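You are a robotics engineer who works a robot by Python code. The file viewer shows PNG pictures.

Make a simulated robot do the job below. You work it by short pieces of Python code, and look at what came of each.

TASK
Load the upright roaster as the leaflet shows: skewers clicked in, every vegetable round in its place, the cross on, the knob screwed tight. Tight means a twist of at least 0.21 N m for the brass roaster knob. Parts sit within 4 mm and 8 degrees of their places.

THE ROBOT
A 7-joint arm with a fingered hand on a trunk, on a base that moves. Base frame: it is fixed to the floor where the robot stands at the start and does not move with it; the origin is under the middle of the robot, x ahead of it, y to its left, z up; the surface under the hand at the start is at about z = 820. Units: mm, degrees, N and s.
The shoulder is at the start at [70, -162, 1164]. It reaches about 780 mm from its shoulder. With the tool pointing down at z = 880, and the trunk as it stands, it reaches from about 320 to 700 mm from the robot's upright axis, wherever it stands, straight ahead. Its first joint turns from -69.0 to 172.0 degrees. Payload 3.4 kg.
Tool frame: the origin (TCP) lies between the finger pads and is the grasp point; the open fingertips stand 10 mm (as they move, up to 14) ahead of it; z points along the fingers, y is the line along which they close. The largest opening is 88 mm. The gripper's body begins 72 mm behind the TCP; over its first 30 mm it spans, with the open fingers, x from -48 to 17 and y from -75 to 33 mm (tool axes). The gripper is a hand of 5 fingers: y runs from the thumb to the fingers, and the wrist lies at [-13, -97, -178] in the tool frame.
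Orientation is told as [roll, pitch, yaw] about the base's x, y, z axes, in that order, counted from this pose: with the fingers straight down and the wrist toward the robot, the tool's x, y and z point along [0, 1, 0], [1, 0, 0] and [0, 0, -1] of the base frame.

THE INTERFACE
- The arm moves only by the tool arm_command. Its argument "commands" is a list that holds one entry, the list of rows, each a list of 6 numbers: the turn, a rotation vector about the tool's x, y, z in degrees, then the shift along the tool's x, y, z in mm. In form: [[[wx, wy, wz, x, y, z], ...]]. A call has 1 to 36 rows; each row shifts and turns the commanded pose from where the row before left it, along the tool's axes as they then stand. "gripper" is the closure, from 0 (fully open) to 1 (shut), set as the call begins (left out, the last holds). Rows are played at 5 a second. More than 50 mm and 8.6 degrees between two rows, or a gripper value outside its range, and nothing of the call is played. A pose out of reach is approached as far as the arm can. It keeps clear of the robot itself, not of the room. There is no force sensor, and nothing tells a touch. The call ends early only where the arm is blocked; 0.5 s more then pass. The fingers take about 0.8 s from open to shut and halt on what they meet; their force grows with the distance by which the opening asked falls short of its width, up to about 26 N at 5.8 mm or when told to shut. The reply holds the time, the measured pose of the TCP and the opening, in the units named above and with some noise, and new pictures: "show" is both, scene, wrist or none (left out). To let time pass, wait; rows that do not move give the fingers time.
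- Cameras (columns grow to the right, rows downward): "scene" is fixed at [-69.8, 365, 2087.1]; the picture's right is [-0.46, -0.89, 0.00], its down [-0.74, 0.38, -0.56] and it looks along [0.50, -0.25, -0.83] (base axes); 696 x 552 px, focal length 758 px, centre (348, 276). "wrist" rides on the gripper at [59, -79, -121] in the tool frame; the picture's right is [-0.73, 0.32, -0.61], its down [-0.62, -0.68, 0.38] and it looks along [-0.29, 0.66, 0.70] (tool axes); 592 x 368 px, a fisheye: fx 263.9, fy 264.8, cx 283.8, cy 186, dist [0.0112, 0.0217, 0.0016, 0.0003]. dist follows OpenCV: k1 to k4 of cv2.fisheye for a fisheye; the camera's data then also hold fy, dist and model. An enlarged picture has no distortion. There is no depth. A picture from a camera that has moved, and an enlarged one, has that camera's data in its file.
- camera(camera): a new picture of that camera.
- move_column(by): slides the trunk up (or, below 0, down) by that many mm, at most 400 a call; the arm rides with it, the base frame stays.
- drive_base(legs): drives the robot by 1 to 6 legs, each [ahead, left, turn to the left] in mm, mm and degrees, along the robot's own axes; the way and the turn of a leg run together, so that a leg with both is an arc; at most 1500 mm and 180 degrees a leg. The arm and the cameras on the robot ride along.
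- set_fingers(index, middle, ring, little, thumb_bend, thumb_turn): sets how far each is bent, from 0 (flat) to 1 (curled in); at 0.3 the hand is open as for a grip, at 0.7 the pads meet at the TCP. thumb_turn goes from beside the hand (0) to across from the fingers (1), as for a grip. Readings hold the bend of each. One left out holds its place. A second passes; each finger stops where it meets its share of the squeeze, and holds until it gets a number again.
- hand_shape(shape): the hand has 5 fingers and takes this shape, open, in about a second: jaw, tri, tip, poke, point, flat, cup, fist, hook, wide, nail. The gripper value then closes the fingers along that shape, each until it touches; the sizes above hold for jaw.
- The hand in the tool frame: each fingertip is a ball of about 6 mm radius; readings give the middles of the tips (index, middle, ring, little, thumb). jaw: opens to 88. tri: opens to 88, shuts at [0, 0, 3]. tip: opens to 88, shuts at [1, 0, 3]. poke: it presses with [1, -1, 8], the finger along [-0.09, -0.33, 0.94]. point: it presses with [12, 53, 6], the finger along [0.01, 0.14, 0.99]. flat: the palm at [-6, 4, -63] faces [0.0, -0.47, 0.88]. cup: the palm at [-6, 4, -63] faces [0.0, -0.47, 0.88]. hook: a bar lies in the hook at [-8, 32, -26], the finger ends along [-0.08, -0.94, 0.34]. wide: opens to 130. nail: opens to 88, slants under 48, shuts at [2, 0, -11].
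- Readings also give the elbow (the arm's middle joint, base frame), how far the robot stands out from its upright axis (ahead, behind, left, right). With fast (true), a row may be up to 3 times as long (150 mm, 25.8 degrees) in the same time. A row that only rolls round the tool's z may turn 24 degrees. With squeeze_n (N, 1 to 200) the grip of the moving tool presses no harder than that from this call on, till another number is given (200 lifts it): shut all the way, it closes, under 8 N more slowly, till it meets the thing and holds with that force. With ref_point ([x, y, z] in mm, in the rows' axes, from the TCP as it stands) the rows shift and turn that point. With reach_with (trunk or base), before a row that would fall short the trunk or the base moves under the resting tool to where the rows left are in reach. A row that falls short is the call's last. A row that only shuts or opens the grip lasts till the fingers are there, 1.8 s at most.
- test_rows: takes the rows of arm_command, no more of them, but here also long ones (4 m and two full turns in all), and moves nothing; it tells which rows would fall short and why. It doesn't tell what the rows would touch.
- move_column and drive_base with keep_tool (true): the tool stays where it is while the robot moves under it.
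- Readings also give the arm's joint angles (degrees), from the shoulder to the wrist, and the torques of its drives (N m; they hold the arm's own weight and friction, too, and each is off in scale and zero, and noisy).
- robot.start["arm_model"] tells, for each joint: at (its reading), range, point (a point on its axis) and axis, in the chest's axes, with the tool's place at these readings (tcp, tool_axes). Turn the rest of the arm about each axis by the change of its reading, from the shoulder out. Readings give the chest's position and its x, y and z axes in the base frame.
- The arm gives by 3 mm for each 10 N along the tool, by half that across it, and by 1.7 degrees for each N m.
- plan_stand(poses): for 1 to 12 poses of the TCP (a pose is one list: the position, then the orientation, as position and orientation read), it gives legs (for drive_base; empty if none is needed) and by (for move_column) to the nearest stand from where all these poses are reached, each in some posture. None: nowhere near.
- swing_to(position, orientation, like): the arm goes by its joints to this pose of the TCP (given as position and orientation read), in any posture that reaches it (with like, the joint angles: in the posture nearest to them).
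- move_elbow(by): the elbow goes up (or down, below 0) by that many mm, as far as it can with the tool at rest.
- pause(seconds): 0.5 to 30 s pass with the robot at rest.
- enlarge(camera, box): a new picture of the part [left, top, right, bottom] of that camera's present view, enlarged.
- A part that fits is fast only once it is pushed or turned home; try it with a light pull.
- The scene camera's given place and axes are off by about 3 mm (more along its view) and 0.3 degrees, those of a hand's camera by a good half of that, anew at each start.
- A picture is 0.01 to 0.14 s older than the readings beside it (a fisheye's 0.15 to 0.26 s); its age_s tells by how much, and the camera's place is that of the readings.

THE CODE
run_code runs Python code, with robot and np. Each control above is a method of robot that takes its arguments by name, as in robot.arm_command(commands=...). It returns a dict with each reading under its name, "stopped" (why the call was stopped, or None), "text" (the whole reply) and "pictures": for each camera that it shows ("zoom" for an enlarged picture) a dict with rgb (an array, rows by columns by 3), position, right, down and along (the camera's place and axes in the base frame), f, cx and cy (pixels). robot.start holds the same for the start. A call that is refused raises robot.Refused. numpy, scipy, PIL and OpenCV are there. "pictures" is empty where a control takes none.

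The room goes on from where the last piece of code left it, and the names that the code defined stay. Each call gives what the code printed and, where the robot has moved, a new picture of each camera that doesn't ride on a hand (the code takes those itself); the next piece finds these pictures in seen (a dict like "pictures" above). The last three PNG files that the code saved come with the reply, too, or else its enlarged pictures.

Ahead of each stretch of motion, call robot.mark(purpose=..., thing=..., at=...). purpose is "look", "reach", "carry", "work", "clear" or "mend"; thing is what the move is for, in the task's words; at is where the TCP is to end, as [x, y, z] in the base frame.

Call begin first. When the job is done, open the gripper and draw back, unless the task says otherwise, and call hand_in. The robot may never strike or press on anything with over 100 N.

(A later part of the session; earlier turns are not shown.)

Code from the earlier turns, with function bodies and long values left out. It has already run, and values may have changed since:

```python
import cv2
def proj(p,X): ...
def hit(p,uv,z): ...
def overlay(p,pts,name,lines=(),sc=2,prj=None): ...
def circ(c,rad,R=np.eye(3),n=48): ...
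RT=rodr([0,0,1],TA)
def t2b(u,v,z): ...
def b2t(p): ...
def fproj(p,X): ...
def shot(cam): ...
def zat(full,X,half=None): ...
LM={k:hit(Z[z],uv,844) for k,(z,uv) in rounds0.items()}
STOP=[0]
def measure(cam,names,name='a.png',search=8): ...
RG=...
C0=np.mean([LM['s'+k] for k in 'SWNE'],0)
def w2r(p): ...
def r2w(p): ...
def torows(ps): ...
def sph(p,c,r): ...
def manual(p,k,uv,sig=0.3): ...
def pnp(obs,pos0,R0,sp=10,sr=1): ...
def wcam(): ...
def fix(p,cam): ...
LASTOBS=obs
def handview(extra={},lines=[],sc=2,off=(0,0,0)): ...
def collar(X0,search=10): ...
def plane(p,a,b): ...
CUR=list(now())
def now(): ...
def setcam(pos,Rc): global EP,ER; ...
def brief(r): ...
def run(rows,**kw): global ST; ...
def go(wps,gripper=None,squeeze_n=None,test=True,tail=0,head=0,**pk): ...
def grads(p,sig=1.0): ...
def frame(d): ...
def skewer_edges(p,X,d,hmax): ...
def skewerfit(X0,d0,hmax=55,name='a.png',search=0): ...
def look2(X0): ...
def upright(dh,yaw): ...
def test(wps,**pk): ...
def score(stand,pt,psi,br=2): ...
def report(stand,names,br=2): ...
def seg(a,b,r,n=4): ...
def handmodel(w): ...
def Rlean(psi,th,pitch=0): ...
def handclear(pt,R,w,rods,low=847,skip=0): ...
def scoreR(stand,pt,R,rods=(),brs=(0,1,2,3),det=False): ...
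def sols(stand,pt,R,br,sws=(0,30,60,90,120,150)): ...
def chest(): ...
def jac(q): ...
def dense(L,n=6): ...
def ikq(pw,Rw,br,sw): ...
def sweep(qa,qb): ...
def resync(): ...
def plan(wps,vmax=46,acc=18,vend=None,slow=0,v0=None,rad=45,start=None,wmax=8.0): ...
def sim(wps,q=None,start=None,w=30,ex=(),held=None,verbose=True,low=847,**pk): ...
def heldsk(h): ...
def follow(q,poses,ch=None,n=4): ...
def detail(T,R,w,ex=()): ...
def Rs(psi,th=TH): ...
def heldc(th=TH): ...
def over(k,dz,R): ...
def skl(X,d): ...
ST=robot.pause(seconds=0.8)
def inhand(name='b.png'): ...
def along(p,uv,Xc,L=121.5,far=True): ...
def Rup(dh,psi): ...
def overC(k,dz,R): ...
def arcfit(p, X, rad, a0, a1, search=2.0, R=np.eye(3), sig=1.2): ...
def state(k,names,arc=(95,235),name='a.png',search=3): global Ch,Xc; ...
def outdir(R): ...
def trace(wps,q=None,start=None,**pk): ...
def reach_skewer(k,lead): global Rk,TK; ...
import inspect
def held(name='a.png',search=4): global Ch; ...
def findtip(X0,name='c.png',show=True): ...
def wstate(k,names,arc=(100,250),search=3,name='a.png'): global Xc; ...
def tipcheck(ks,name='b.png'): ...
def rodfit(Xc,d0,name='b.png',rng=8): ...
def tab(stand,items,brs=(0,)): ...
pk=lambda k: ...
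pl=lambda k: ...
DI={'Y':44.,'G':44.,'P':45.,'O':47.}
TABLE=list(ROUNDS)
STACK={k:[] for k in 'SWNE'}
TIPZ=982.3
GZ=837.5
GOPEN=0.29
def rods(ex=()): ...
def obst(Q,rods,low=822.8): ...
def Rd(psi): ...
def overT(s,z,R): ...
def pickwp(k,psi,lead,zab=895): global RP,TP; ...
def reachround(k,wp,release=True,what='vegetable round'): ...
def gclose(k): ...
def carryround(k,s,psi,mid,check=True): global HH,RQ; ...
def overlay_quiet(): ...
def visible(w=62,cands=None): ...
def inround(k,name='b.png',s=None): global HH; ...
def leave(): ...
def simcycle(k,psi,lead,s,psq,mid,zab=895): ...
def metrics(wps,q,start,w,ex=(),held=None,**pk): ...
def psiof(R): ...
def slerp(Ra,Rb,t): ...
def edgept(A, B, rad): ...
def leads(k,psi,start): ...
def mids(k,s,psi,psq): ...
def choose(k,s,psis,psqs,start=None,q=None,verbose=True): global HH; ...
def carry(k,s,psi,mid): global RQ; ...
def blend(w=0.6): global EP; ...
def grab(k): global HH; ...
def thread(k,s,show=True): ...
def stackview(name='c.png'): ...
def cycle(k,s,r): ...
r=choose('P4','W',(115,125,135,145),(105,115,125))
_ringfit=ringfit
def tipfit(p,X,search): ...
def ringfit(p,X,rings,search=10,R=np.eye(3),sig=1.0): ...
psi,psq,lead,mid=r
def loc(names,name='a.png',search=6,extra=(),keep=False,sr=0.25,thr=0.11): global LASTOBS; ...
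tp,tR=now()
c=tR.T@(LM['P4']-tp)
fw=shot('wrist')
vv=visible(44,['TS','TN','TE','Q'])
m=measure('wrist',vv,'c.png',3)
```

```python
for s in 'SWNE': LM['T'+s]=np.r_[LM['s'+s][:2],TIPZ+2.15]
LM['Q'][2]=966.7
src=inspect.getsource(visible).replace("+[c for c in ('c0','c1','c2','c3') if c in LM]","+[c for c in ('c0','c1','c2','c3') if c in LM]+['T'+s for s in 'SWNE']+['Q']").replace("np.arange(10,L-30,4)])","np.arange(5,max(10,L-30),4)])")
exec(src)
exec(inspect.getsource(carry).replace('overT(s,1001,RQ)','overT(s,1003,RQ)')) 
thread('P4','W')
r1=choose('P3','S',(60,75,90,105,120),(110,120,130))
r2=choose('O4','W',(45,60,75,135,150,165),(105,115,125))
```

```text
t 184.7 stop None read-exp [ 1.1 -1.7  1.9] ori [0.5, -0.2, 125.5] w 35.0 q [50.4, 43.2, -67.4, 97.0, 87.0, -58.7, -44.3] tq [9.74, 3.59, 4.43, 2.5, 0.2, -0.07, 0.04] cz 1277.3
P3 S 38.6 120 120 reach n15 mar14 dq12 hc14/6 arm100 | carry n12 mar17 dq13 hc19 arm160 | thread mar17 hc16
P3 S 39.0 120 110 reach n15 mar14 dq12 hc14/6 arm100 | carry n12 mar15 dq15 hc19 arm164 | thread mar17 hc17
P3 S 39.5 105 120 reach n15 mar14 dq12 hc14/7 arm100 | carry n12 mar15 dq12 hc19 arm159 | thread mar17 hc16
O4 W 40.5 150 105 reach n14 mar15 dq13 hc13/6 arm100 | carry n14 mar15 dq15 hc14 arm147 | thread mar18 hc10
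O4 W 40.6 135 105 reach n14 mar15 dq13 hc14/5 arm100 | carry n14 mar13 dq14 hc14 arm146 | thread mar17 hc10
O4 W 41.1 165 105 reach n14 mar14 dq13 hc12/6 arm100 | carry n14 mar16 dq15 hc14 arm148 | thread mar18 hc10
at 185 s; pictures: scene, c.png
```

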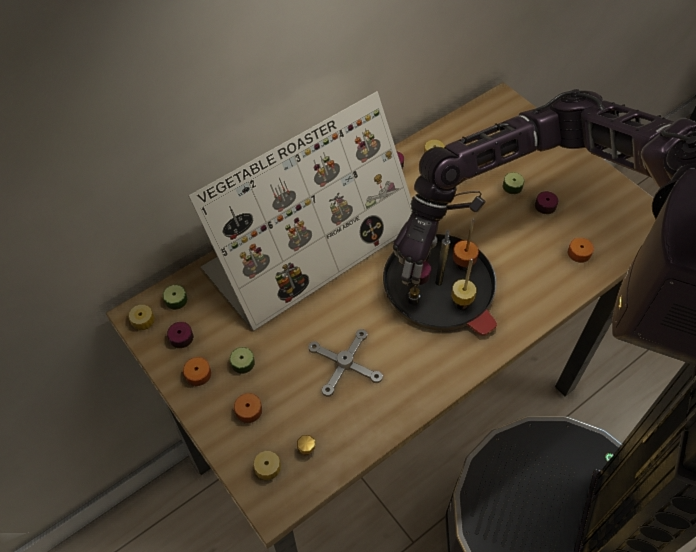

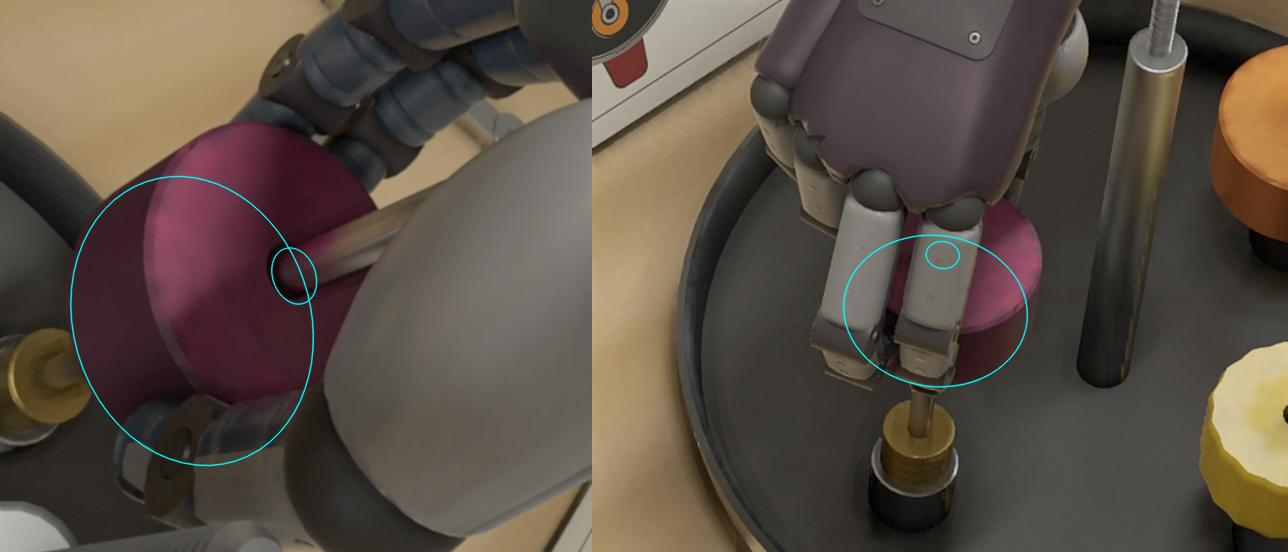

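```python
def reachround(k,wp,release=True,what='vegetable round'):
    rows=torows(plan(wp,vend=8,slow=5));t=robot.test_rows(commands=[rows])['text'];assert 'every row is in reach' in t,t
    if release:
        robot.mark(purpose='clear',thing=what,at=np.round(wp[0][0]).tolist());run([[0]*6],gripper=GOPEN)
    robot.mark(purpose='reach',thing='vegetable round',at=TP.round().tolist())
    run(rows+[[0]*6]);blend(0.5)
    v=visible();v=v if k in v else [k]+v;print(v);loc(v,search=6,thr=0.09)
    tp,tR=now();print('round top in tool',tR.T@(LM[k]-tp))
r=choose('O4','W',(145,155),(110,115))
cycle('O4','W',r)
```

```text
O4 W 40.3 145 110 reach n14 mar15 dq13 hc13/5 arm100 | carry n14 mar14 dq13 hc14 arm147 | thread mar16 hc12
O4 W 40.5 155 110 reach n14 mar15 dq13 hc13/5 arm100 | carry n14 mar14 dq14 hc15 arm147 | thread mar16 hc12
O4 W 42.1 145 115 reach n14 mar15 dq13 hc13/5 arm100 | carry n14 mar12 dq13 hc15 arm146 | thread mar14 hc15
t 186.1 stop None read-exp [-0.  -1.9  1. ] ori [0.5, -0.1, 125.5] w 64.2 q [50.4, 43.3, -67.5, 97.1, 86.9, -58.7, -44.2] tq [10.64, 2.28, 4.9, 2.46, 0.32, 0.32, 0.01] cz 1277.3
t 190.0 stop None read-exp [-2.  -0.6  0.3] ori [-0.1, -0.1, 155.2] w 64.2 q [19.8, 85.1, -78.3, 106.6, 114.9, -45.1, -122.4] tq [3.15, 9.64, 2.72, 1.71, 0.26, -0.33, 0.01] cz 1279.3
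['O4']
  n 1 max res 0.01 true tcp [ 526.69 -475.04  837.31] [  0.02  -0.01 155.42] vs expected [-1.42 -1.14 -0.34] EP [-2.61 -2.64  1.51]
round top in tool [-2.3 -1.6 -9.2]
t 191.0 stop None read-exp [ 0.4  1.1 -0.9] ori [-0.2, -0.1, 155.2] w 39.4 q [20.0, 84.8, -78.2, 106.5, 114.7, -45.4, -122.0] tq [2.52, 9.83, 2.48, 1.53, 0.31, -0.28, 0.03] cz 1279.3
[[6.3, 25.3, 3.6], [-7.7, 24.0, 2.7], [-21.1, -5.2, -48.6], [-30.8, -6.9, -53.2], [0.2, -27.8, 3.1]]
t 195.0 stop None read-exp [ 3.3 -0.3 -0.6] ori [0.1, -0.1, 120.1] w 36.9 q [56.4, 46.1, -63.7, 105.6, 86.2, -63.9, -30.2] tq [10.32, 2.96, 5.3, 2.27, 0.27, 0.46, -0.01] cz 1278.0
['TS', 'Q', 'c3', 'c2']
  n 4 max res 0.25 true tcp [ 587.07 -108.69 1002.48] [ -0.23  -0.27 120.27] vs expected [ 3.71  2.11 -0.53] EP [-2.23 -0.19  1.58]
wrist hole in tool [  1.8  -1.5 -10.2] v 0.22 | scene v 0.12 s 0.93 tri [  2.4  -1.8 -10.6] e 0.32
 hole - tip [2.4 0.8 6.5]
at 195 s; pictures: scene, c.png, a.png, b.png
```

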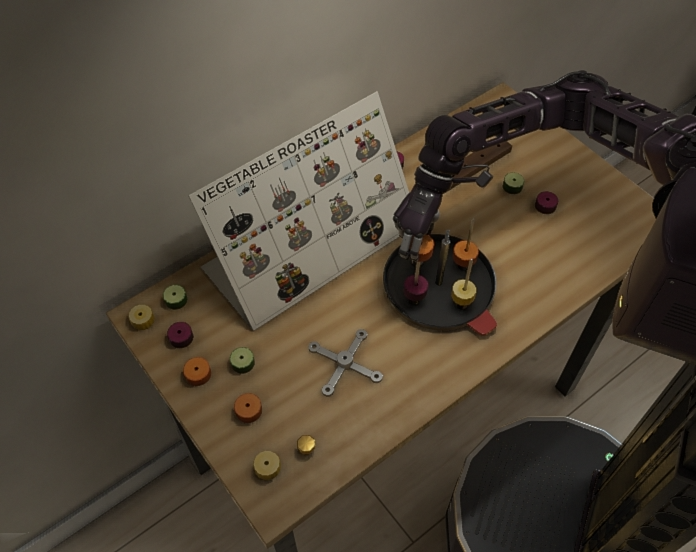

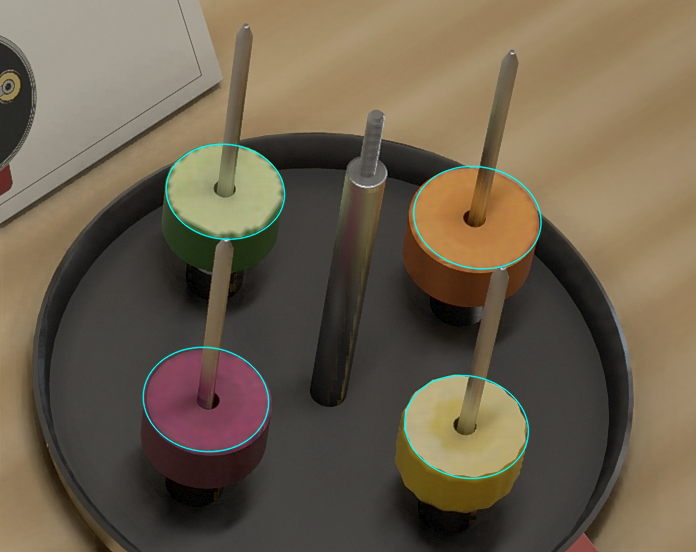

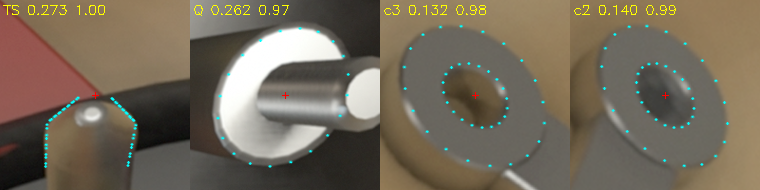

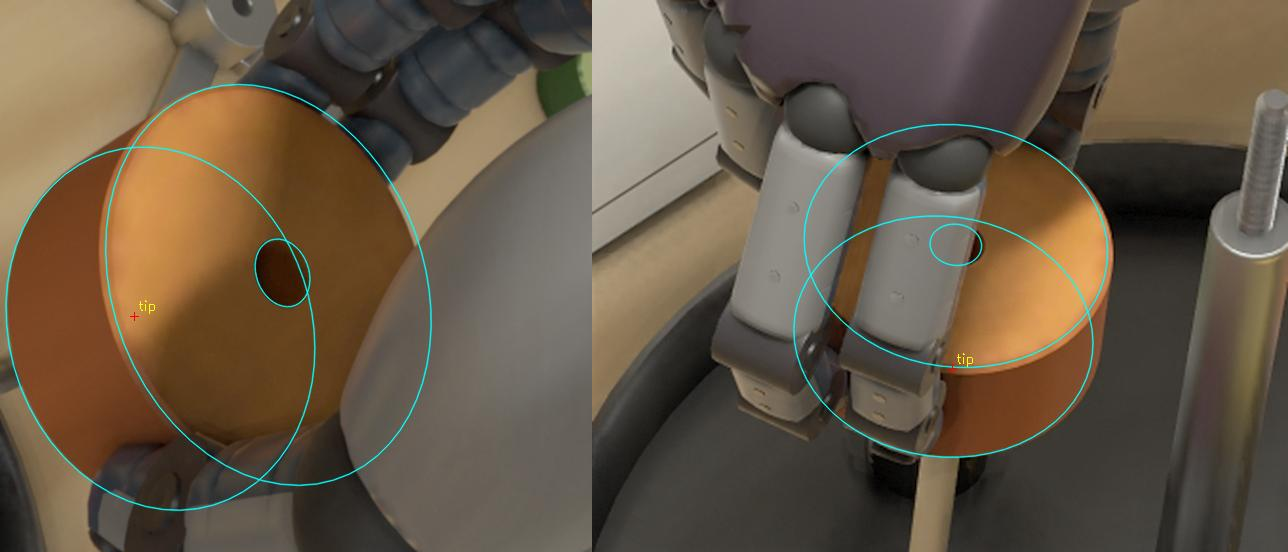

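```python
HH=np.array([2.2,-1.7,-10.5])
thread('O4','W')
r=choose('P3','S',(105,120),(115,125))
```

```text
t 196.7 stop None read-exp [-1.9 -0.   0.3] ori [0.6, 0.1, 120.7] w 36.9 q [48.9, 43.4, -66.1, 98.5, 82.7, -57.5, -37.7] tq [9.95, 2.46, 4.81, 2.55, 0.27, 0.35, 0.02] cz 1278.0
P3 S 39.6 120 115 reach n15 mar15 dq12 hc13/6 arm99 | carry n12 mar17 dq14 hc19 arm161 | thread mar18 hc16
P3 S 39.8 120 125 reach n15 mar15 dq12 hc13/6 arm99 | carry n12 mar13 dq12 hc19 arm157 | thread mar14 hc16
P3 S 40.4 105 115 reach n15 mar15 dq13 hc13/7 arm99 | carry n12 mar16 dq14 hc19 arm161 | thread mar18 hc16
at 197 s; pictures: scene, c.png
```

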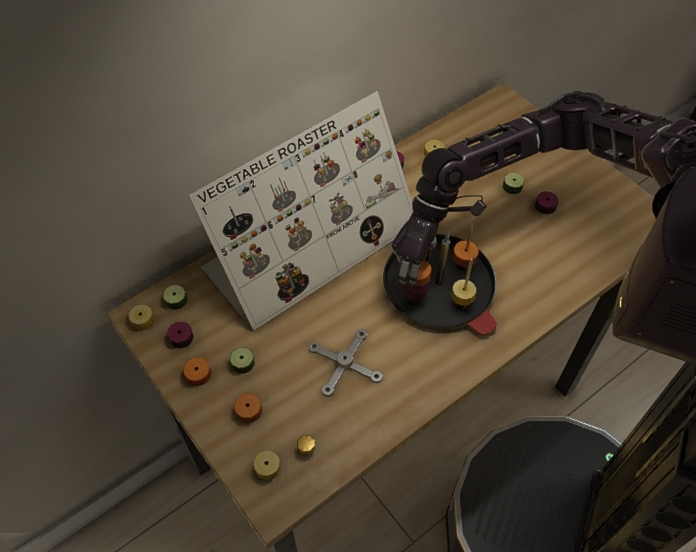

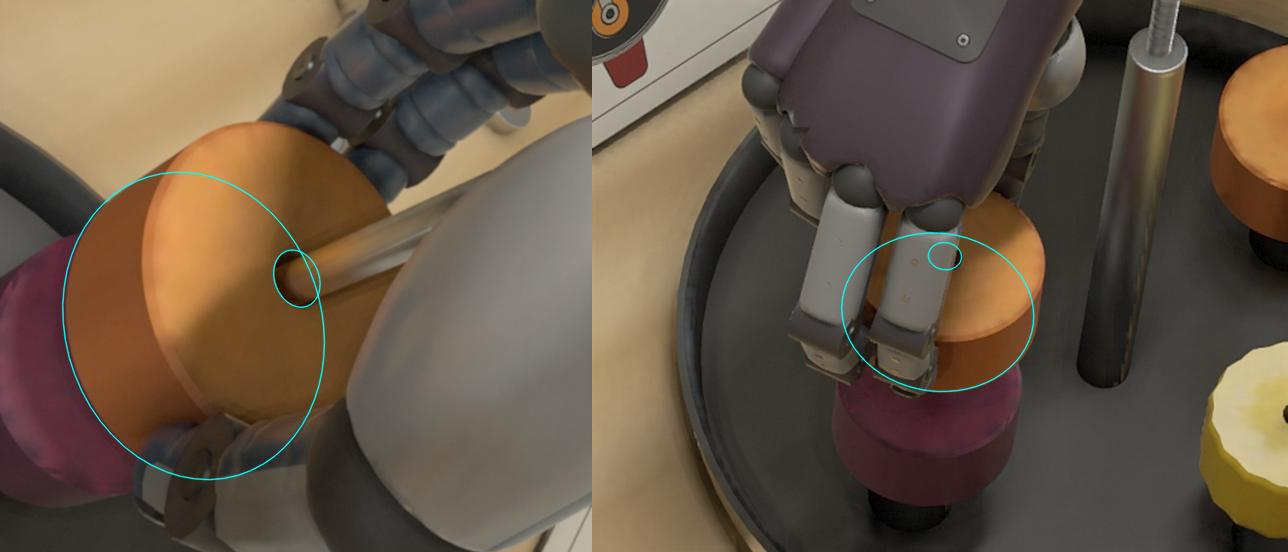

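```python
for c_,r_ in (('y',21.6),('g',21.0),('p',22.15),('o',23.1)): RG[c_]=[(r_,0,1),(4,0,0.6)]
def topkey(s): return STACK[s][-1][0].lower()+s+str(len(STACK[s]))
def stackview(name='c.png'):
    fs=shot('scene');p=zat(fs,np.r_[C0[:2],915],52);L=[];msg=''
    for s in 'SWNE':
        if not STACK[s]: continue
        k=topkey(s);X=LM['s'+s]+[0,0,14.76+23.9*len(STACK[s])];a=zat(fs,X,18);uv,v,sc_,pts=ringfit(a,X,RG[k[0]],2.5);Y=hit(a,uv,X[2])
        if v>0.15: LM[k]=Y
        msg+='%s %s v%.2f  '%(k,(Y-X)[:2].round(1),v);L.append(circ(X,DI[k[0].upper()]/2,np.eye(3),61))
    overlay(p,{},name,L,sc=1);print(msg)
src=src.replace("+['T'+s for s in 'SWNE']","+[topkey(s) for s in 'SWNE' if STACK[s] and topkey(s) in LM]+['T'+s for s in 'SWNE']");exec(src)
cycle('P3','S',r)
```

```text
t 198.1 stop None read-exp [-1.6 -2.5  0.5] ori [0.6, 0.1, 120.7] w 64.0 q [48.9, 43.4, -66.1, 98.6, 82.7, -57.4, -37.7] tq [10.32, 2.79, 4.85, 2.5, 0.25, 0.37, -0.01] cz 1278.0
t 202.1 stop None read-exp [-1.  -1.6  2.2] ori [0.5, 0.0, 130.3] w 64.0 q [21.3, 79.7, -67.7, 75.8, 135.5, -58.0, -126.1] tq [4.64, 12.12, 3.43, 0.35, 0.27, -0.29, 0.04] cz 1279.1
['P3', 'G4']
  n 2 max res 0.16 true tcp [ 663.27 -488.23  838.29] [  0.22  -0.05 130.13] vs expected [-0.11 -2.24 -0.31] EP [-1.83 -3.23  0.59]
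round top in tool [-2.4  2.  -8.4]
yS1 [0.4 0.3] v0.22  oW2 [-1.2 -0.3] v0.18  gN1 [ 0.6 -0.1] v0.18  oE1 [-0.5  1.5] v0.18  
t 203.0 stop None read-exp [ 0.5 -0.6  0.9] ori [0.5, 0.0, 130.3] w 39.7 q [21.7, 79.4, -67.5, 75.5, 135.1, -58.4, -125.7] tq [3.83, 11.23, 3.48, -0.16, 0.35, -0.34, -0.04] cz 1279.1
[[7.3, 24.5, 3.9], [-6.8, 23.4, 3.4], [-21.4, -5.7, -47.2], [-31.3, -6.2, -51.8], [-0.5, -29.2, 2.8]]
t 206.6 stop None read-exp [-1.1  0.2  0.5] ori [-0.1, 0.2, 125.8] w 37.0 q [48.6, 58.0, -61.5, 126.0, 84.6, -62.3, -27.3] tq [7.69, 4.32, 4.76, 2.35, 0.2, 0.51, -0.04] cz 1277.7
['yS1']
  n 1 max res 0.01 true tcp [ 528.85 -185.06 1004.12] [ -0.01  -0.09 125.42] vs expected [-1.59  2.74  1.12] EP [-2.35 -0.66  1.22]
wrist hole in tool [ 1.6 -1.9 -9.4] v 0.20 | scene v 0.11 s 1.02 tri [  1.4  -3.9 -12.3] e 1.58
 hole - tip [-2.4  1.1  7.4]
at 207 s; pictures: scene, c.png, a.png, b.png
```

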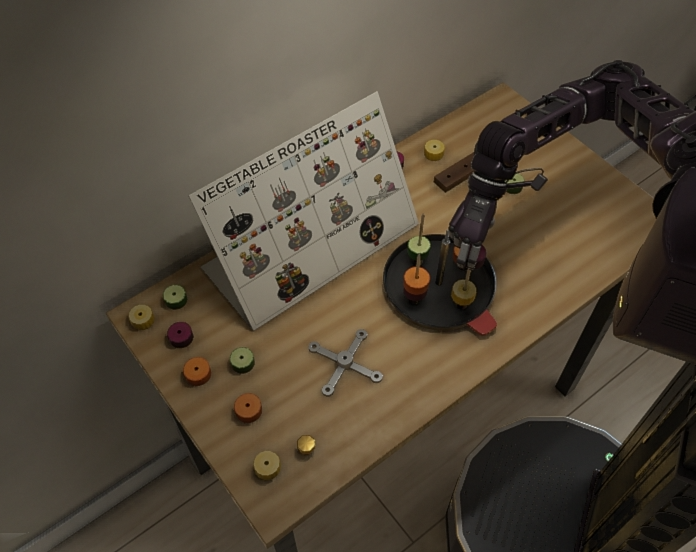

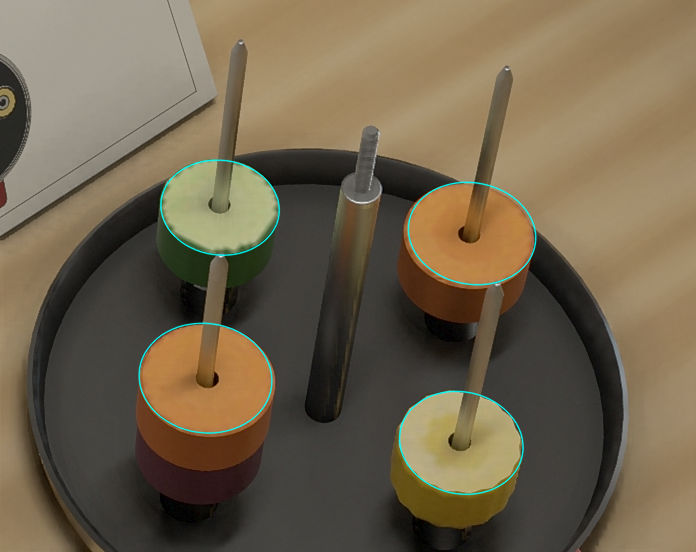

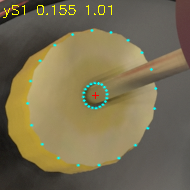

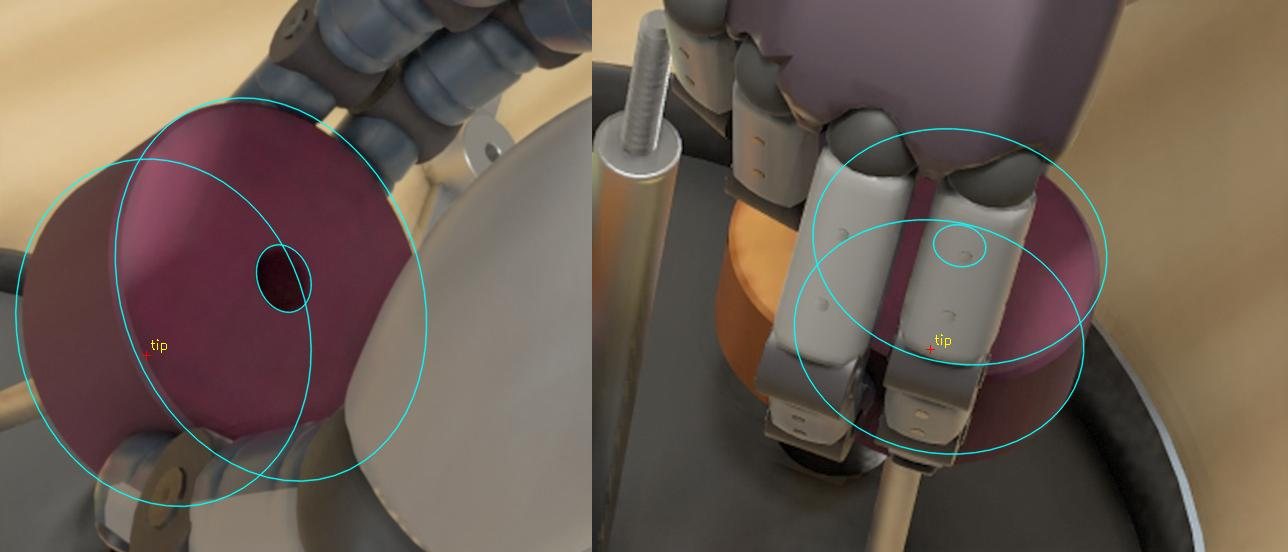

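```python
CUR[0]=CUR[0]+[-0.4,0.7,-0.5]
thread('P3','S')
r=choose('G4','E',(60,75,90),(70,80,120))
```

```text
t 208.4 stop None read-exp [-0.1  0.1  0.2] ori [-0.1, 0.2, 125.8] w 36.9 q [40.3, 55.6, -65.3, 117.8, 78.9, -54.8, -35.7] tq [7.7, 4.23, 4.55, 3.06, 0.18, 0.42, 0.05] cz 1277.7
G4 E 34.2 90 120 reach n14 mar17 dq11 hc17/7 arm111 | carry n11 mar15 dq9 hc18 arm192 | thread mar15 hc12
G4 E 34.3 90 120 reach n14 mar17 dq11 hc17/7 arm111 | carry n11 mar14 dq9 hc20 arm192 | thread mar15 hc12
G4 E 34.7 75 120 reach n14 mar15 dq9 hc17/7 arm111 | carry n11 mar15 dq9 hc18 arm192 | thread mar15 hc12
at 208 s; pictures: scene, c.png
```

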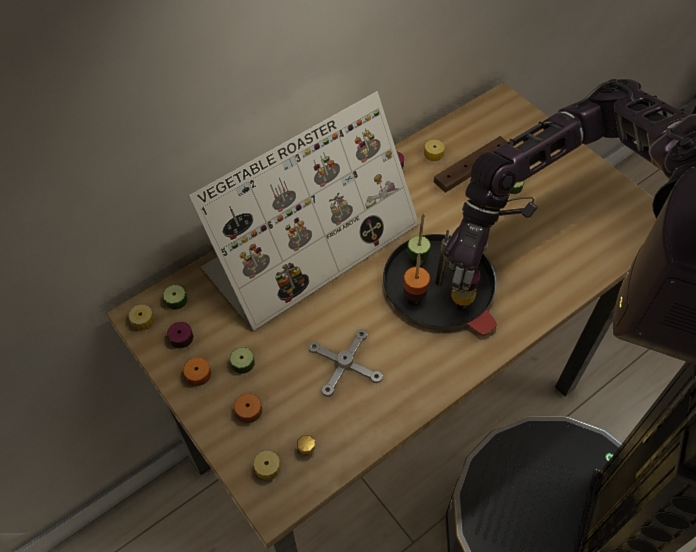

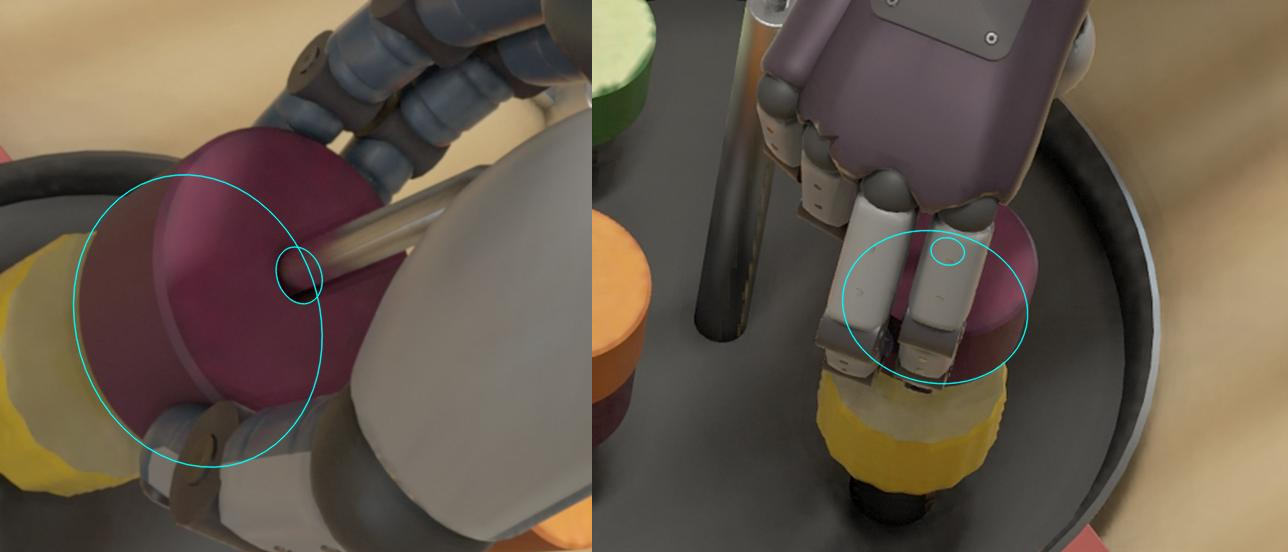

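```python
r=choose('G4','E',(65,75,85),(78,84))
cycle('G4','E',r)
```

```text
G4 E 36.1 85 78 reach n14 mar17 dq10 hc17/7 arm111 | carry n11 mar15 dq18 hc18 arm194 | thread mar15 hc11
G4 E 36.1 85 78 reach n14 mar17 dq10 hc17/7 arm111 | carry n11 mar15 dq18 hc20 arm194 | thread mar15 hc11
G4 E 36.2 85 78 reach n14 mar17 dq10 hc17/7 arm111 | carry n11 mar15 dq18 hc20 arm194 | thread mar15 hc11
t 209.8 stop None read-exp [-0.2 -0.8  0.7] ori [-0.1, 0.2, 125.8] w 63.2 q [40.3, 55.6, -65.3, 117.8, 78.8, -54.7, -35.7] tq [7.79, 4.47, 4.48, 2.81, 0.26, 0.38, 0.0] cz 1277.7
t 213.2 stop None read-exp [ 0.4 -0.9  1.7] ori [-0.2, 0.2, 95.8] w 63.2 q [24.5, 75.3, -65.4, 66.9, 143.5, -45.6, -105.0] tq [5.26, 11.99, 3.82, 0.26, 0.26, -0.07, 0.04] cz 1279.3
['G4']
  n 1 max res 0.00 true tcp [ 742.55 -454.68  837.67] [ 0.01  0.02 95.39] vs expected [ 0.03 -0.94 -0.68] EP [-2.35 -2.28  0.47]
round top in tool [ 0.1  1.4 -8.9]
pS2 [ 0.3 -0.5] v0.17  oW2 [-1.2 -0.3] v0.18  gN1 [ 0.6 -0.1] v0.18  oE1 [-0.5  1.5] v0.18  
t 214.8 stop None read-exp [0.1 0.1 0. ] ori [-0.2, 0.2, 95.8] w 36.0 q [24.5, 75.3, -65.4, 66.9, 143.5, -45.6, -105.0] tq [5.2, 11.37, 3.86, 0.06, 0.33, -0.16, 0.01] cz 1279.3
[[7.3, 23.6, 2.7], [-6.8, 24.2, 3.0], [-21.2, -6.1, -51.0], [-30.0, -7.3, -55.8], [0.1, -27.8, 2.9]]
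t 217.7 stop None read-exp [-0.5 -1.2 -2.3] ori [0.2, 0.4, 88.6] w 34.8 q [37.2, 74.8, -53.5, 128.9, 69.5, -49.5, 2.7] tq [5.84, 6.19, 4.57, 2.01, 0.04, 0.43, 0.03] cz 1279.6
['TS', 'Q', 'TW', 'pS2', 'oE1', 'oW2', 'c0']
  n 7 max res 0.54 true tcp [ 607.32 -241.04 1003.28] [ 0.45  0.28 88.53] vs expected [-0.75 -0.47  0.28] EP [-2.58 -1.54  3.08]
wrist hole in tool [ 0.  -1.6 -9.9] v 0.26 | scene v 0.29 s 1.02 tri [-0.7 -0.7 -8.6] e 0.03 used
 hole - tip [-0.1 -0.2  5.8]
at 218 s; pictures: scene, c.png, a.png, b.png
```

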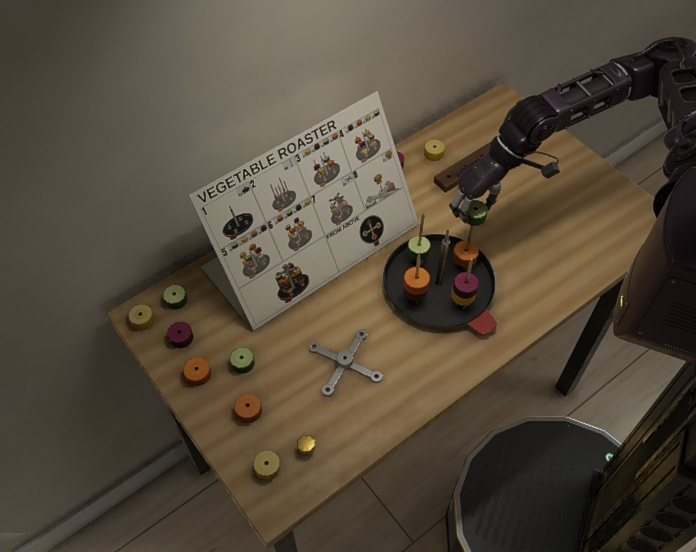

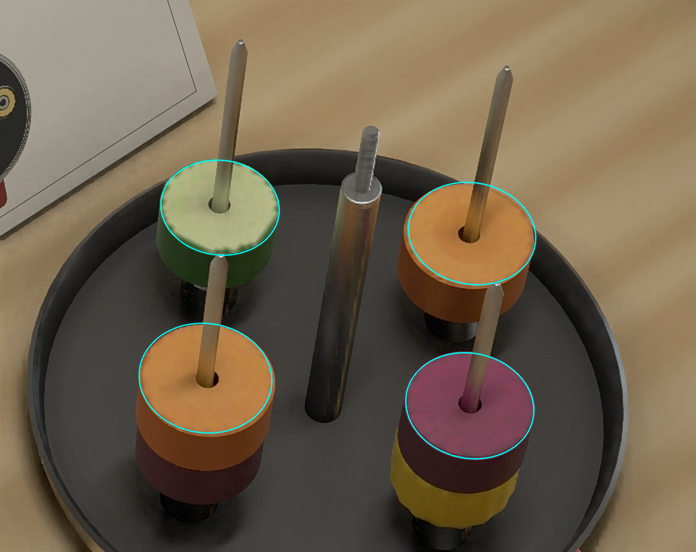

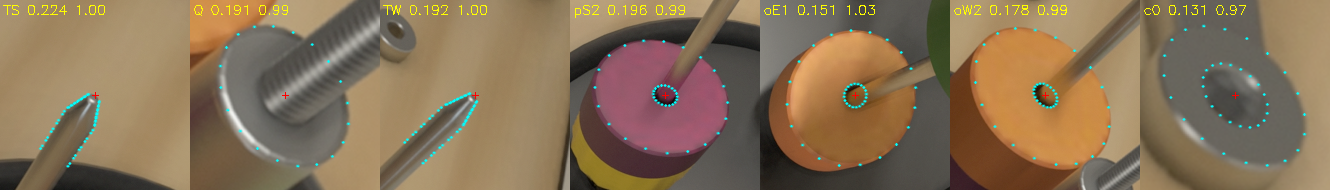

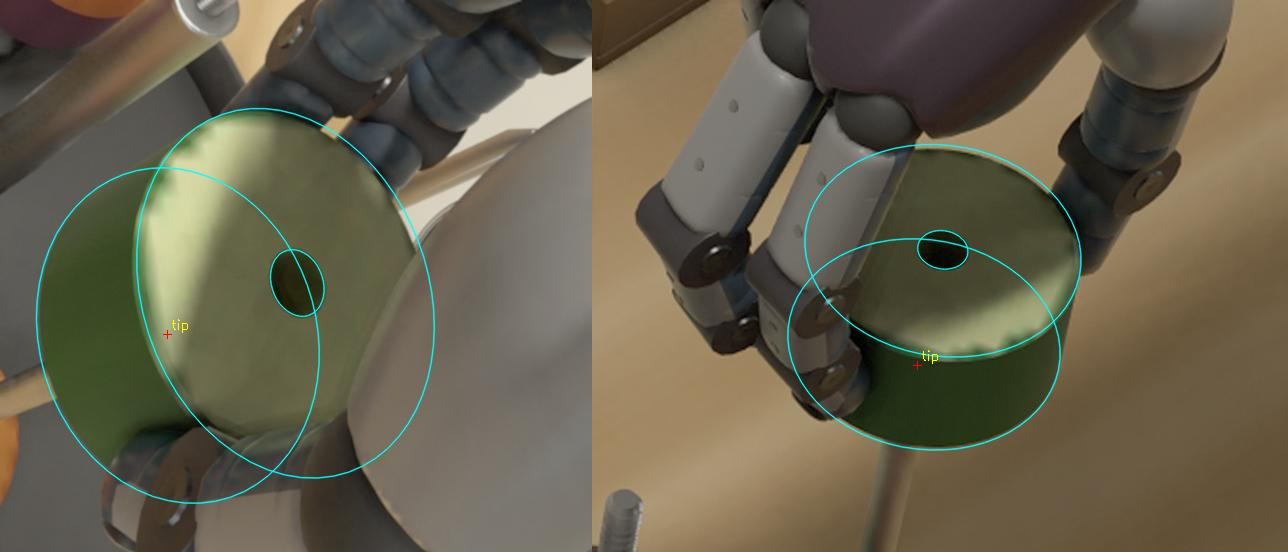

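```python
thread('G4','E')
r=choose('Y3','N',(0,10,20),(30,40,50,60))
```

```text
t 219.4 stop None read-exp [ 0.3 -0.1  1.3] ori [-0.6, 0.1, 88.6] w 34.5 q [32.2, 70.6, -61.3, 121.4, 59.3, -39.7, 1.7] tq [5.91, 7.23, 4.63, 2.4, -0.07, 0.45, 0.04] cz 1278.1
Y3 N 30.8 20 60 reach n12 mar23 dq13 hc16/7 arm154 | carry n12 mar20 dq12 hc18 arm164 | thread mar21 hc33
Y3 N 30.8 20 60 reach n12 mar23 dq13 hc16/7 arm154 | carry n12 mar20 dq12 hc20 arm164 | thread mar21 hc33
Y3 N 30.9 20 60 reach n12 mar23 dq13 hc16/7 arm154 | carry n12 mar20 dq12 hc20 arm164 | thread mar21 hc33
at 219 s; pictures: scene, c.png
```

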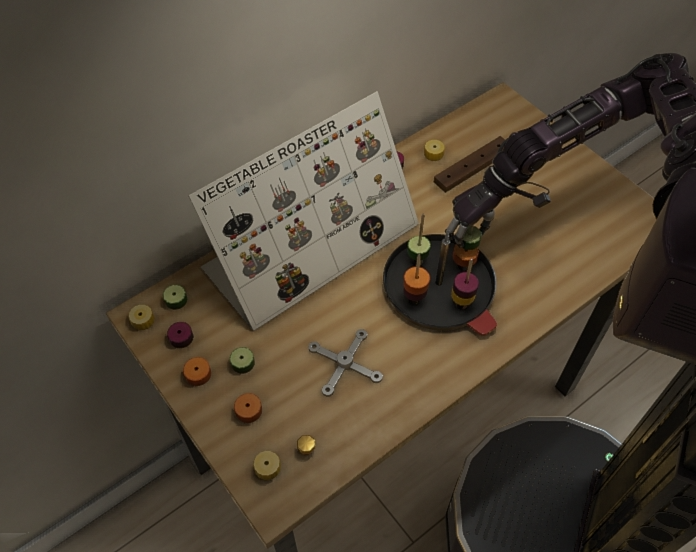

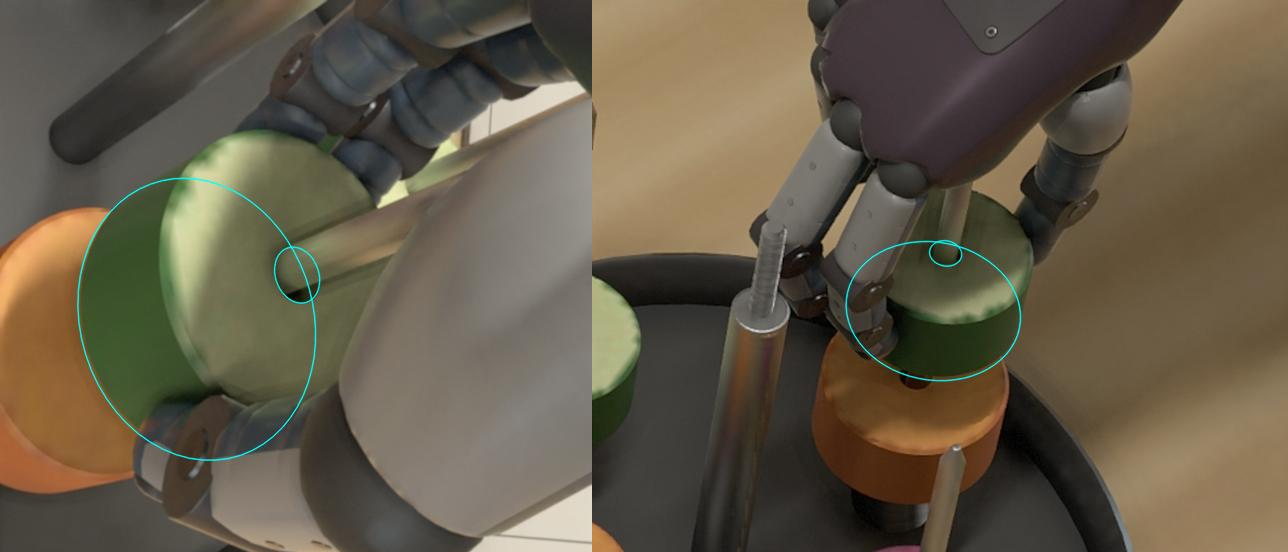

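```python
cycle('Y3','N',r)
```

```text
t 220.7 stop None read-exp [ 0.6 -0.4  0.5] ori [-0.6, 0.1, 88.6] w 64.1 q [32.2, 70.7, -61.3, 121.5, 59.3, -39.8, 1.8] tq [6.17, 6.68, 4.54, 2.46, 0.03, 0.46, -0.01] cz 1278.1
t 224.0 stop None read-exp [0.9 0.8 1.3] ori [-0.2, -0.1, 30.3] w 63.5 q [40.0, 50.9, -52.2, 45.8, 73.0, -29.7, -2.9] tq [9.64, 8.6, 3.57, 1.63, 0.04, 0.46, 0.03] cz 1277.2
['Y3', 'P2']
  n 2 max res 0.06 true tcp [ 907.52 -349.86  838.7 ] [ 0.05 -0.07 30.29] vs expected [ 1.68 -0.37  0.55] EP [-0.98 -2.56  1.9 ]
round top in tool [ 1.1 -1.8 -8.2]
pS2 [ 0.3 -0.5] v0.17  oW2 [-1.2 -0.3] v0.18  gN1 [ 0.6 -0.1] v0.18  gE2 [ 0.4 -0.9] v0.17  
t 225.7 stop None read-exp [0.2 0.3 0.5] ori [-0.2, -0.2, 30.2] w 35.9 q [40.1, 50.9, -52.3, 45.8, 72.9, -29.8, -2.8] tq [10.14, 7.94, 3.85, 1.37, 0.09, 0.46, -0.01] cz 1277.2
[[6.6, 23.9, 2.6], [-6.3, 23.1, 3.0], [-20.6, -6.1, -52.2], [-29.6, -7.1, -57.1], [0.2, -24.8, 1.9]]
t 229.4 stop None read-exp [-1.3 -0.2 -0.8] ori [-0.1, 0.0, 70.8] w 35.6 q [48.5, 58.7, -58.1, 117.1, 55.3, -60.4, 24.2] tq [8.75, 4.69, 5.21, 2.11, -0.13, 0.46, 0.01] cz 1276.4
['Q', 'TW', 'gE2', 'pS2', 'oW2', 'gN1', 'c0']
  drop oW2 0.65
  n 6 max res 0.51 true tcp [ 660.7  -163.61 1002.67] [-0.12 -0.01 70.71] vs expected [-1.62  0.38 -0.33] EP [-1.3  -2.01  2.37]
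wrist hole in tool [ 0.7 -0.5 -9.2] v 0.24 | scene v 0.28 s 1.02 tri [ 0.4 -0.2 -8.9] e 0.07 used
 hole - tip [-0.7  0.9  5.4]
at 229 s; pictures: scene, c.png, a.png, b.png
```

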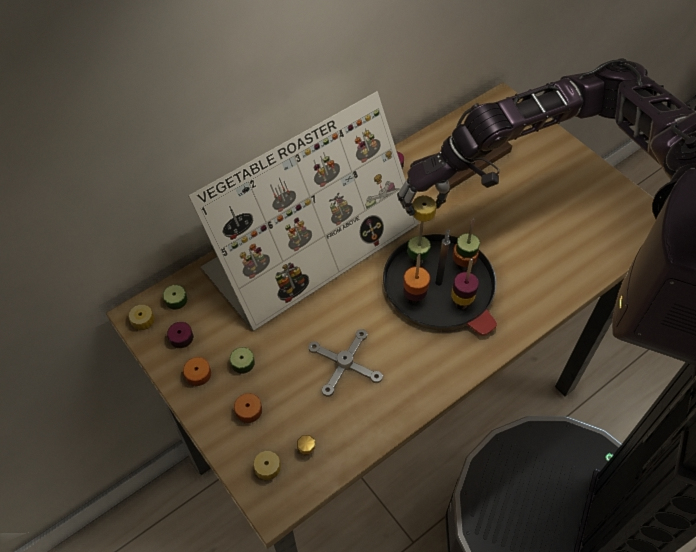

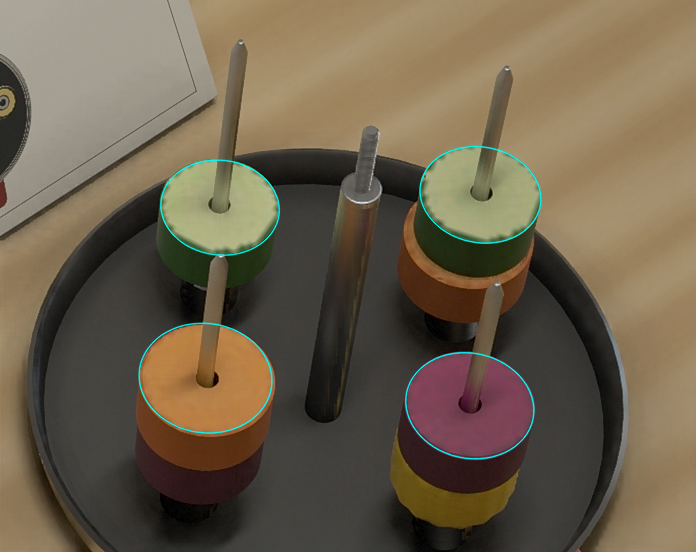

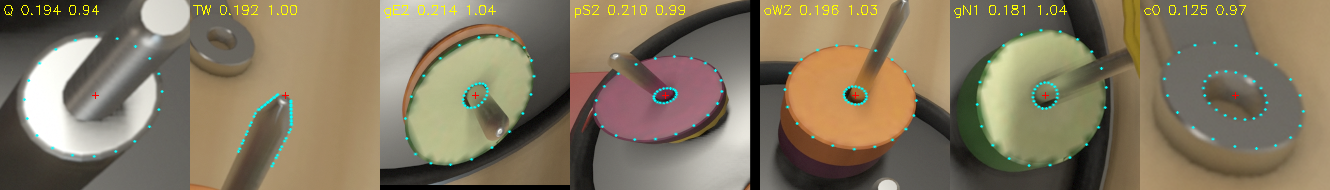

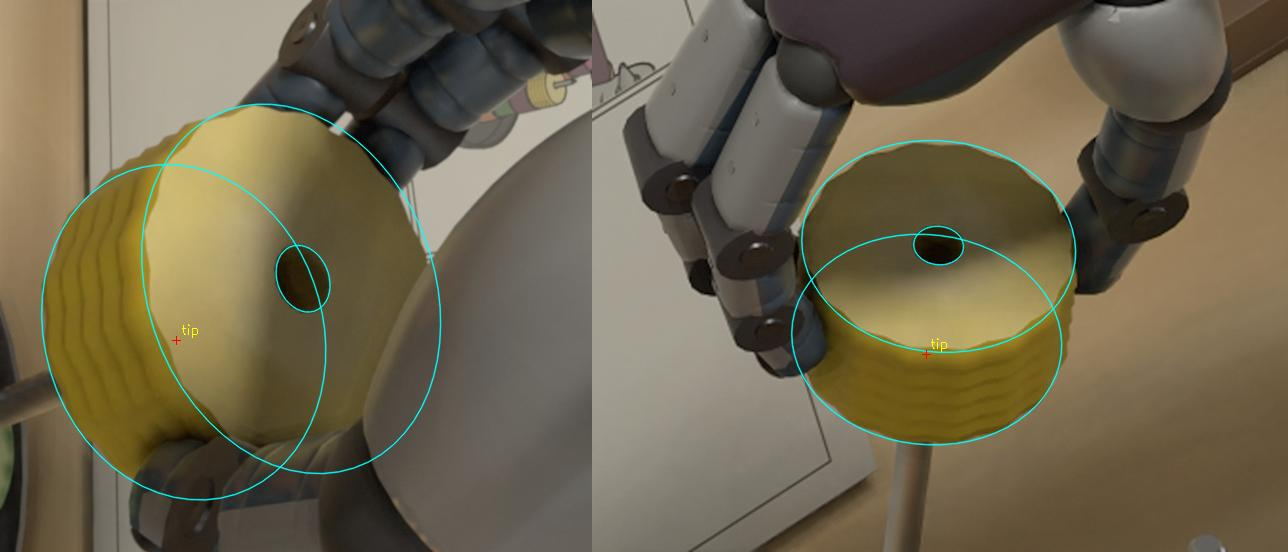

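```python
print(STACK,TABLE,now()[0])
thread('Y3','N')
tp,tR=now();P2=b2t(LM['P2'])
for ps in (15,20,25,30,35):
    R=Rd(ps);print(ps,[round(handclear(np.r_[P2[:2],z],RT.T@R,62,rods(['P2']),800,18)) for z in (837.5,870,905,940)],end=' ')
    wp=leave()+[(t2b(740,-440,945),Rd(ps+8),45),(t2b(P2[0]-25,P2[1]-14,925),R,25),(np.r_[LM['P2'][:2],900],R)]
    sim(wp,w=62);print(test(wp))
```

```text
{'S': ['Y4', 'P3'], 'W': ['P4', 'O4'], 'N': ['G3'], 'E': ['O3', 'G4']} ['Y1', 'G1', 'P1', 'O1', 'G2', 'O2', 'Y2', 'P2'] [ 660.7 -163.6 1002.7]
t 231.2 stop None read-exp [ 2.  -1.5 -0.9] ori [0.0, 0.0, 70.4] w 35.4 q [40.2, 55.6, -60.7, 109.5, 47.1, -50.7, 23.0] tq [8.39, 4.88, 5.08, 2.65, -0.18, 0.55, 0.04] cz 1276.4
15 [13, 22, 36, 47] rows 11 qend [ 52.  44. -55.  50.  53. -42.  21.] minmargin 30 j6 maxdq 15 elbow [ 534. -552. 1144.] arm clr 115
   hand [16, 35, 52, 34, 23, 32, 53, 63, 56, 46, 34]
ok
20 [22, 31, 43, 45] rows 10 qend [ 52.  44. -55.  48.  59. -41.  11.] minmargin 30 j6 maxdq 15 elbow [ 535. -552. 1146.] arm clr 116
   hand [16, 37, 48, 28, 25, 47, 62, 54, 47, 41]
ok
25 [28, 39, 42, 44] rows 10 qend [ 53.  44. -55.  45.  66. -40.   1.] minmargin 30 j6 maxdq 15 elbow [ 536. -551. 1148.] arm clr 115
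   hand [16, 34, 51, 28, 27, 49, 61, 50, 44, 42]
ok
30 [28, 37, 39, 41] rows 10 qend [ 54.  44. -55.  42.  74. -40. -11.] minmargin 30 j6 maxdq 15 elbow [ 538. -547. 1150.] arm clr 115
   hand [16, 34, 52, 29, 27, 47, 59, 48, 41, 38]
ok
35 [28, 34, 36, 38] rows 10 qend [ 55.  43. -55.  38.  81. -41. -23.] minmargin 30 j6 maxdq 15 elbow [ 540. -540. 1151.] arm clr 115
   hand [16, 34, 52, 30, 27, 45, 58, 46, 38, 35]
ok
at 231 s; pictures: scene, c.png
```

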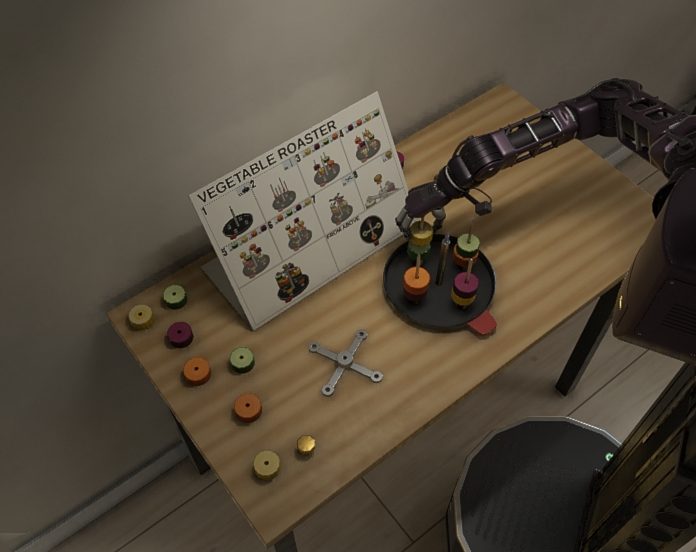

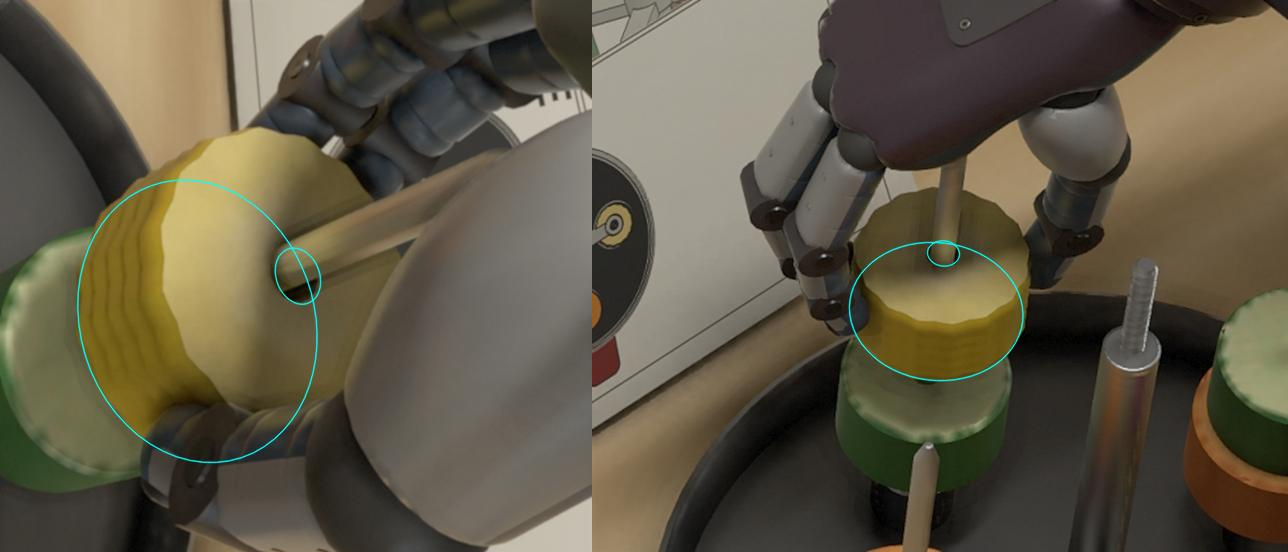

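```python
RP=Rd(25);TP=np.r_[LM['P2'][:2],GZ]
wp=leave()+[(t2b(740,-440,945),Rd(33),45),(t2b(P2[0]-25,P2[1]-14,925),RP,25),(np.r_[LM['P2'][:2],900],RP)]
robot.mark(purpose='clear',thing='vegetable round',at=np.round(wp[0][0]).tolist());run([[0]*6],gripper=GOPEN)
robot.mark(purpose='reach',thing='vegetable round',at=TP.round().tolist())
go(wp,vend=8,slow=4,tail=1);blend(0.5)
loc(['P2'],search=7,thr=0.08);tp,tR=now();print(tR.T@(LM['P2']-tp));stackview()
def column(by):
    global ST
    ST=robot.move_column(by=by);STOP[0]+=1;CUR[0]=CUR[0]+[0,0,by];brief(ST);assert not ST['stopped']
c=tR.T@(LM['P2']-tp)
if np.abs(c[:2]).max()<4:
    column(float(GZ+0.5-tp[2]));blend(0.5);loc(['P2'],search=7,thr=0.08);tp,tR=now();print(tR.T@(LM['P2']-tp))
    p=zat(shot('wrist'),tp,75);overlay(p,{'P2':LM['P2']},'b.png',[],sc=1)
```

```text
t 232.8 stop None read-exp [ 0.7 -0.9 -0.5] ori [0.0, 0.0, 70.4] w 63.7 q [40.2, 55.7, -60.7, 109.5, 47.1, -50.8, 23.1] tq [8.67, 4.94, 5.02, 2.54, -0.07, 0.46, 0.0] cz 1276.4
t 235.7 stop None read-exp [-0.4  0.1  2.3] ori [-0.2, 0.1, 35.4] w 63.7 q [52.5, 44.7, -55.1, 47.2, 64.7, -40.3, 2.6] tq [11.89, 4.73, 3.53, 2.23, -0.03, 0.46, 0.03] cz 1278.2
  n 1 max res 0.00 true tcp [ 917.82 -252.55  901.45] [-0.01 -0.01 35.4 ] vs expected [ 0.52 -0.39  0.3 ] EP [-1.48 -2.25  1.15]
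[ 0.5 -0.1 54.7]
pS2 [ 0.3 -0.5] v0.17  oW2 [-1.2 -0.3] v0.18  yN2 [ 0.5 -0.9] v0.18  gE2 [ 0.4 -0.9] v0.17  
t 237.1 stop None read-exp [-0.1  0.6  0.3] ori [-0.2, 0.1, 35.4] w 63.7 q [53.2, 45.1, -57.0, 47.3, 65.7, -39.8, 3.2] tq [11.34, 4.87, 3.86, 1.59, 0.1, 0.57, -0.06] cz 1213.4
  n 1 max res 0.00 true tcp [ 917.43 -252.03  838.62] [-0.01 -0.01 35.4 ] vs expected [ 0.02 -0.01  0.02] EP [-1.77 -2.33  1.42]
[-0.2 -0.1 -8.1]
at 237 s; pictures: scene, c.png, a.png, b.png
```

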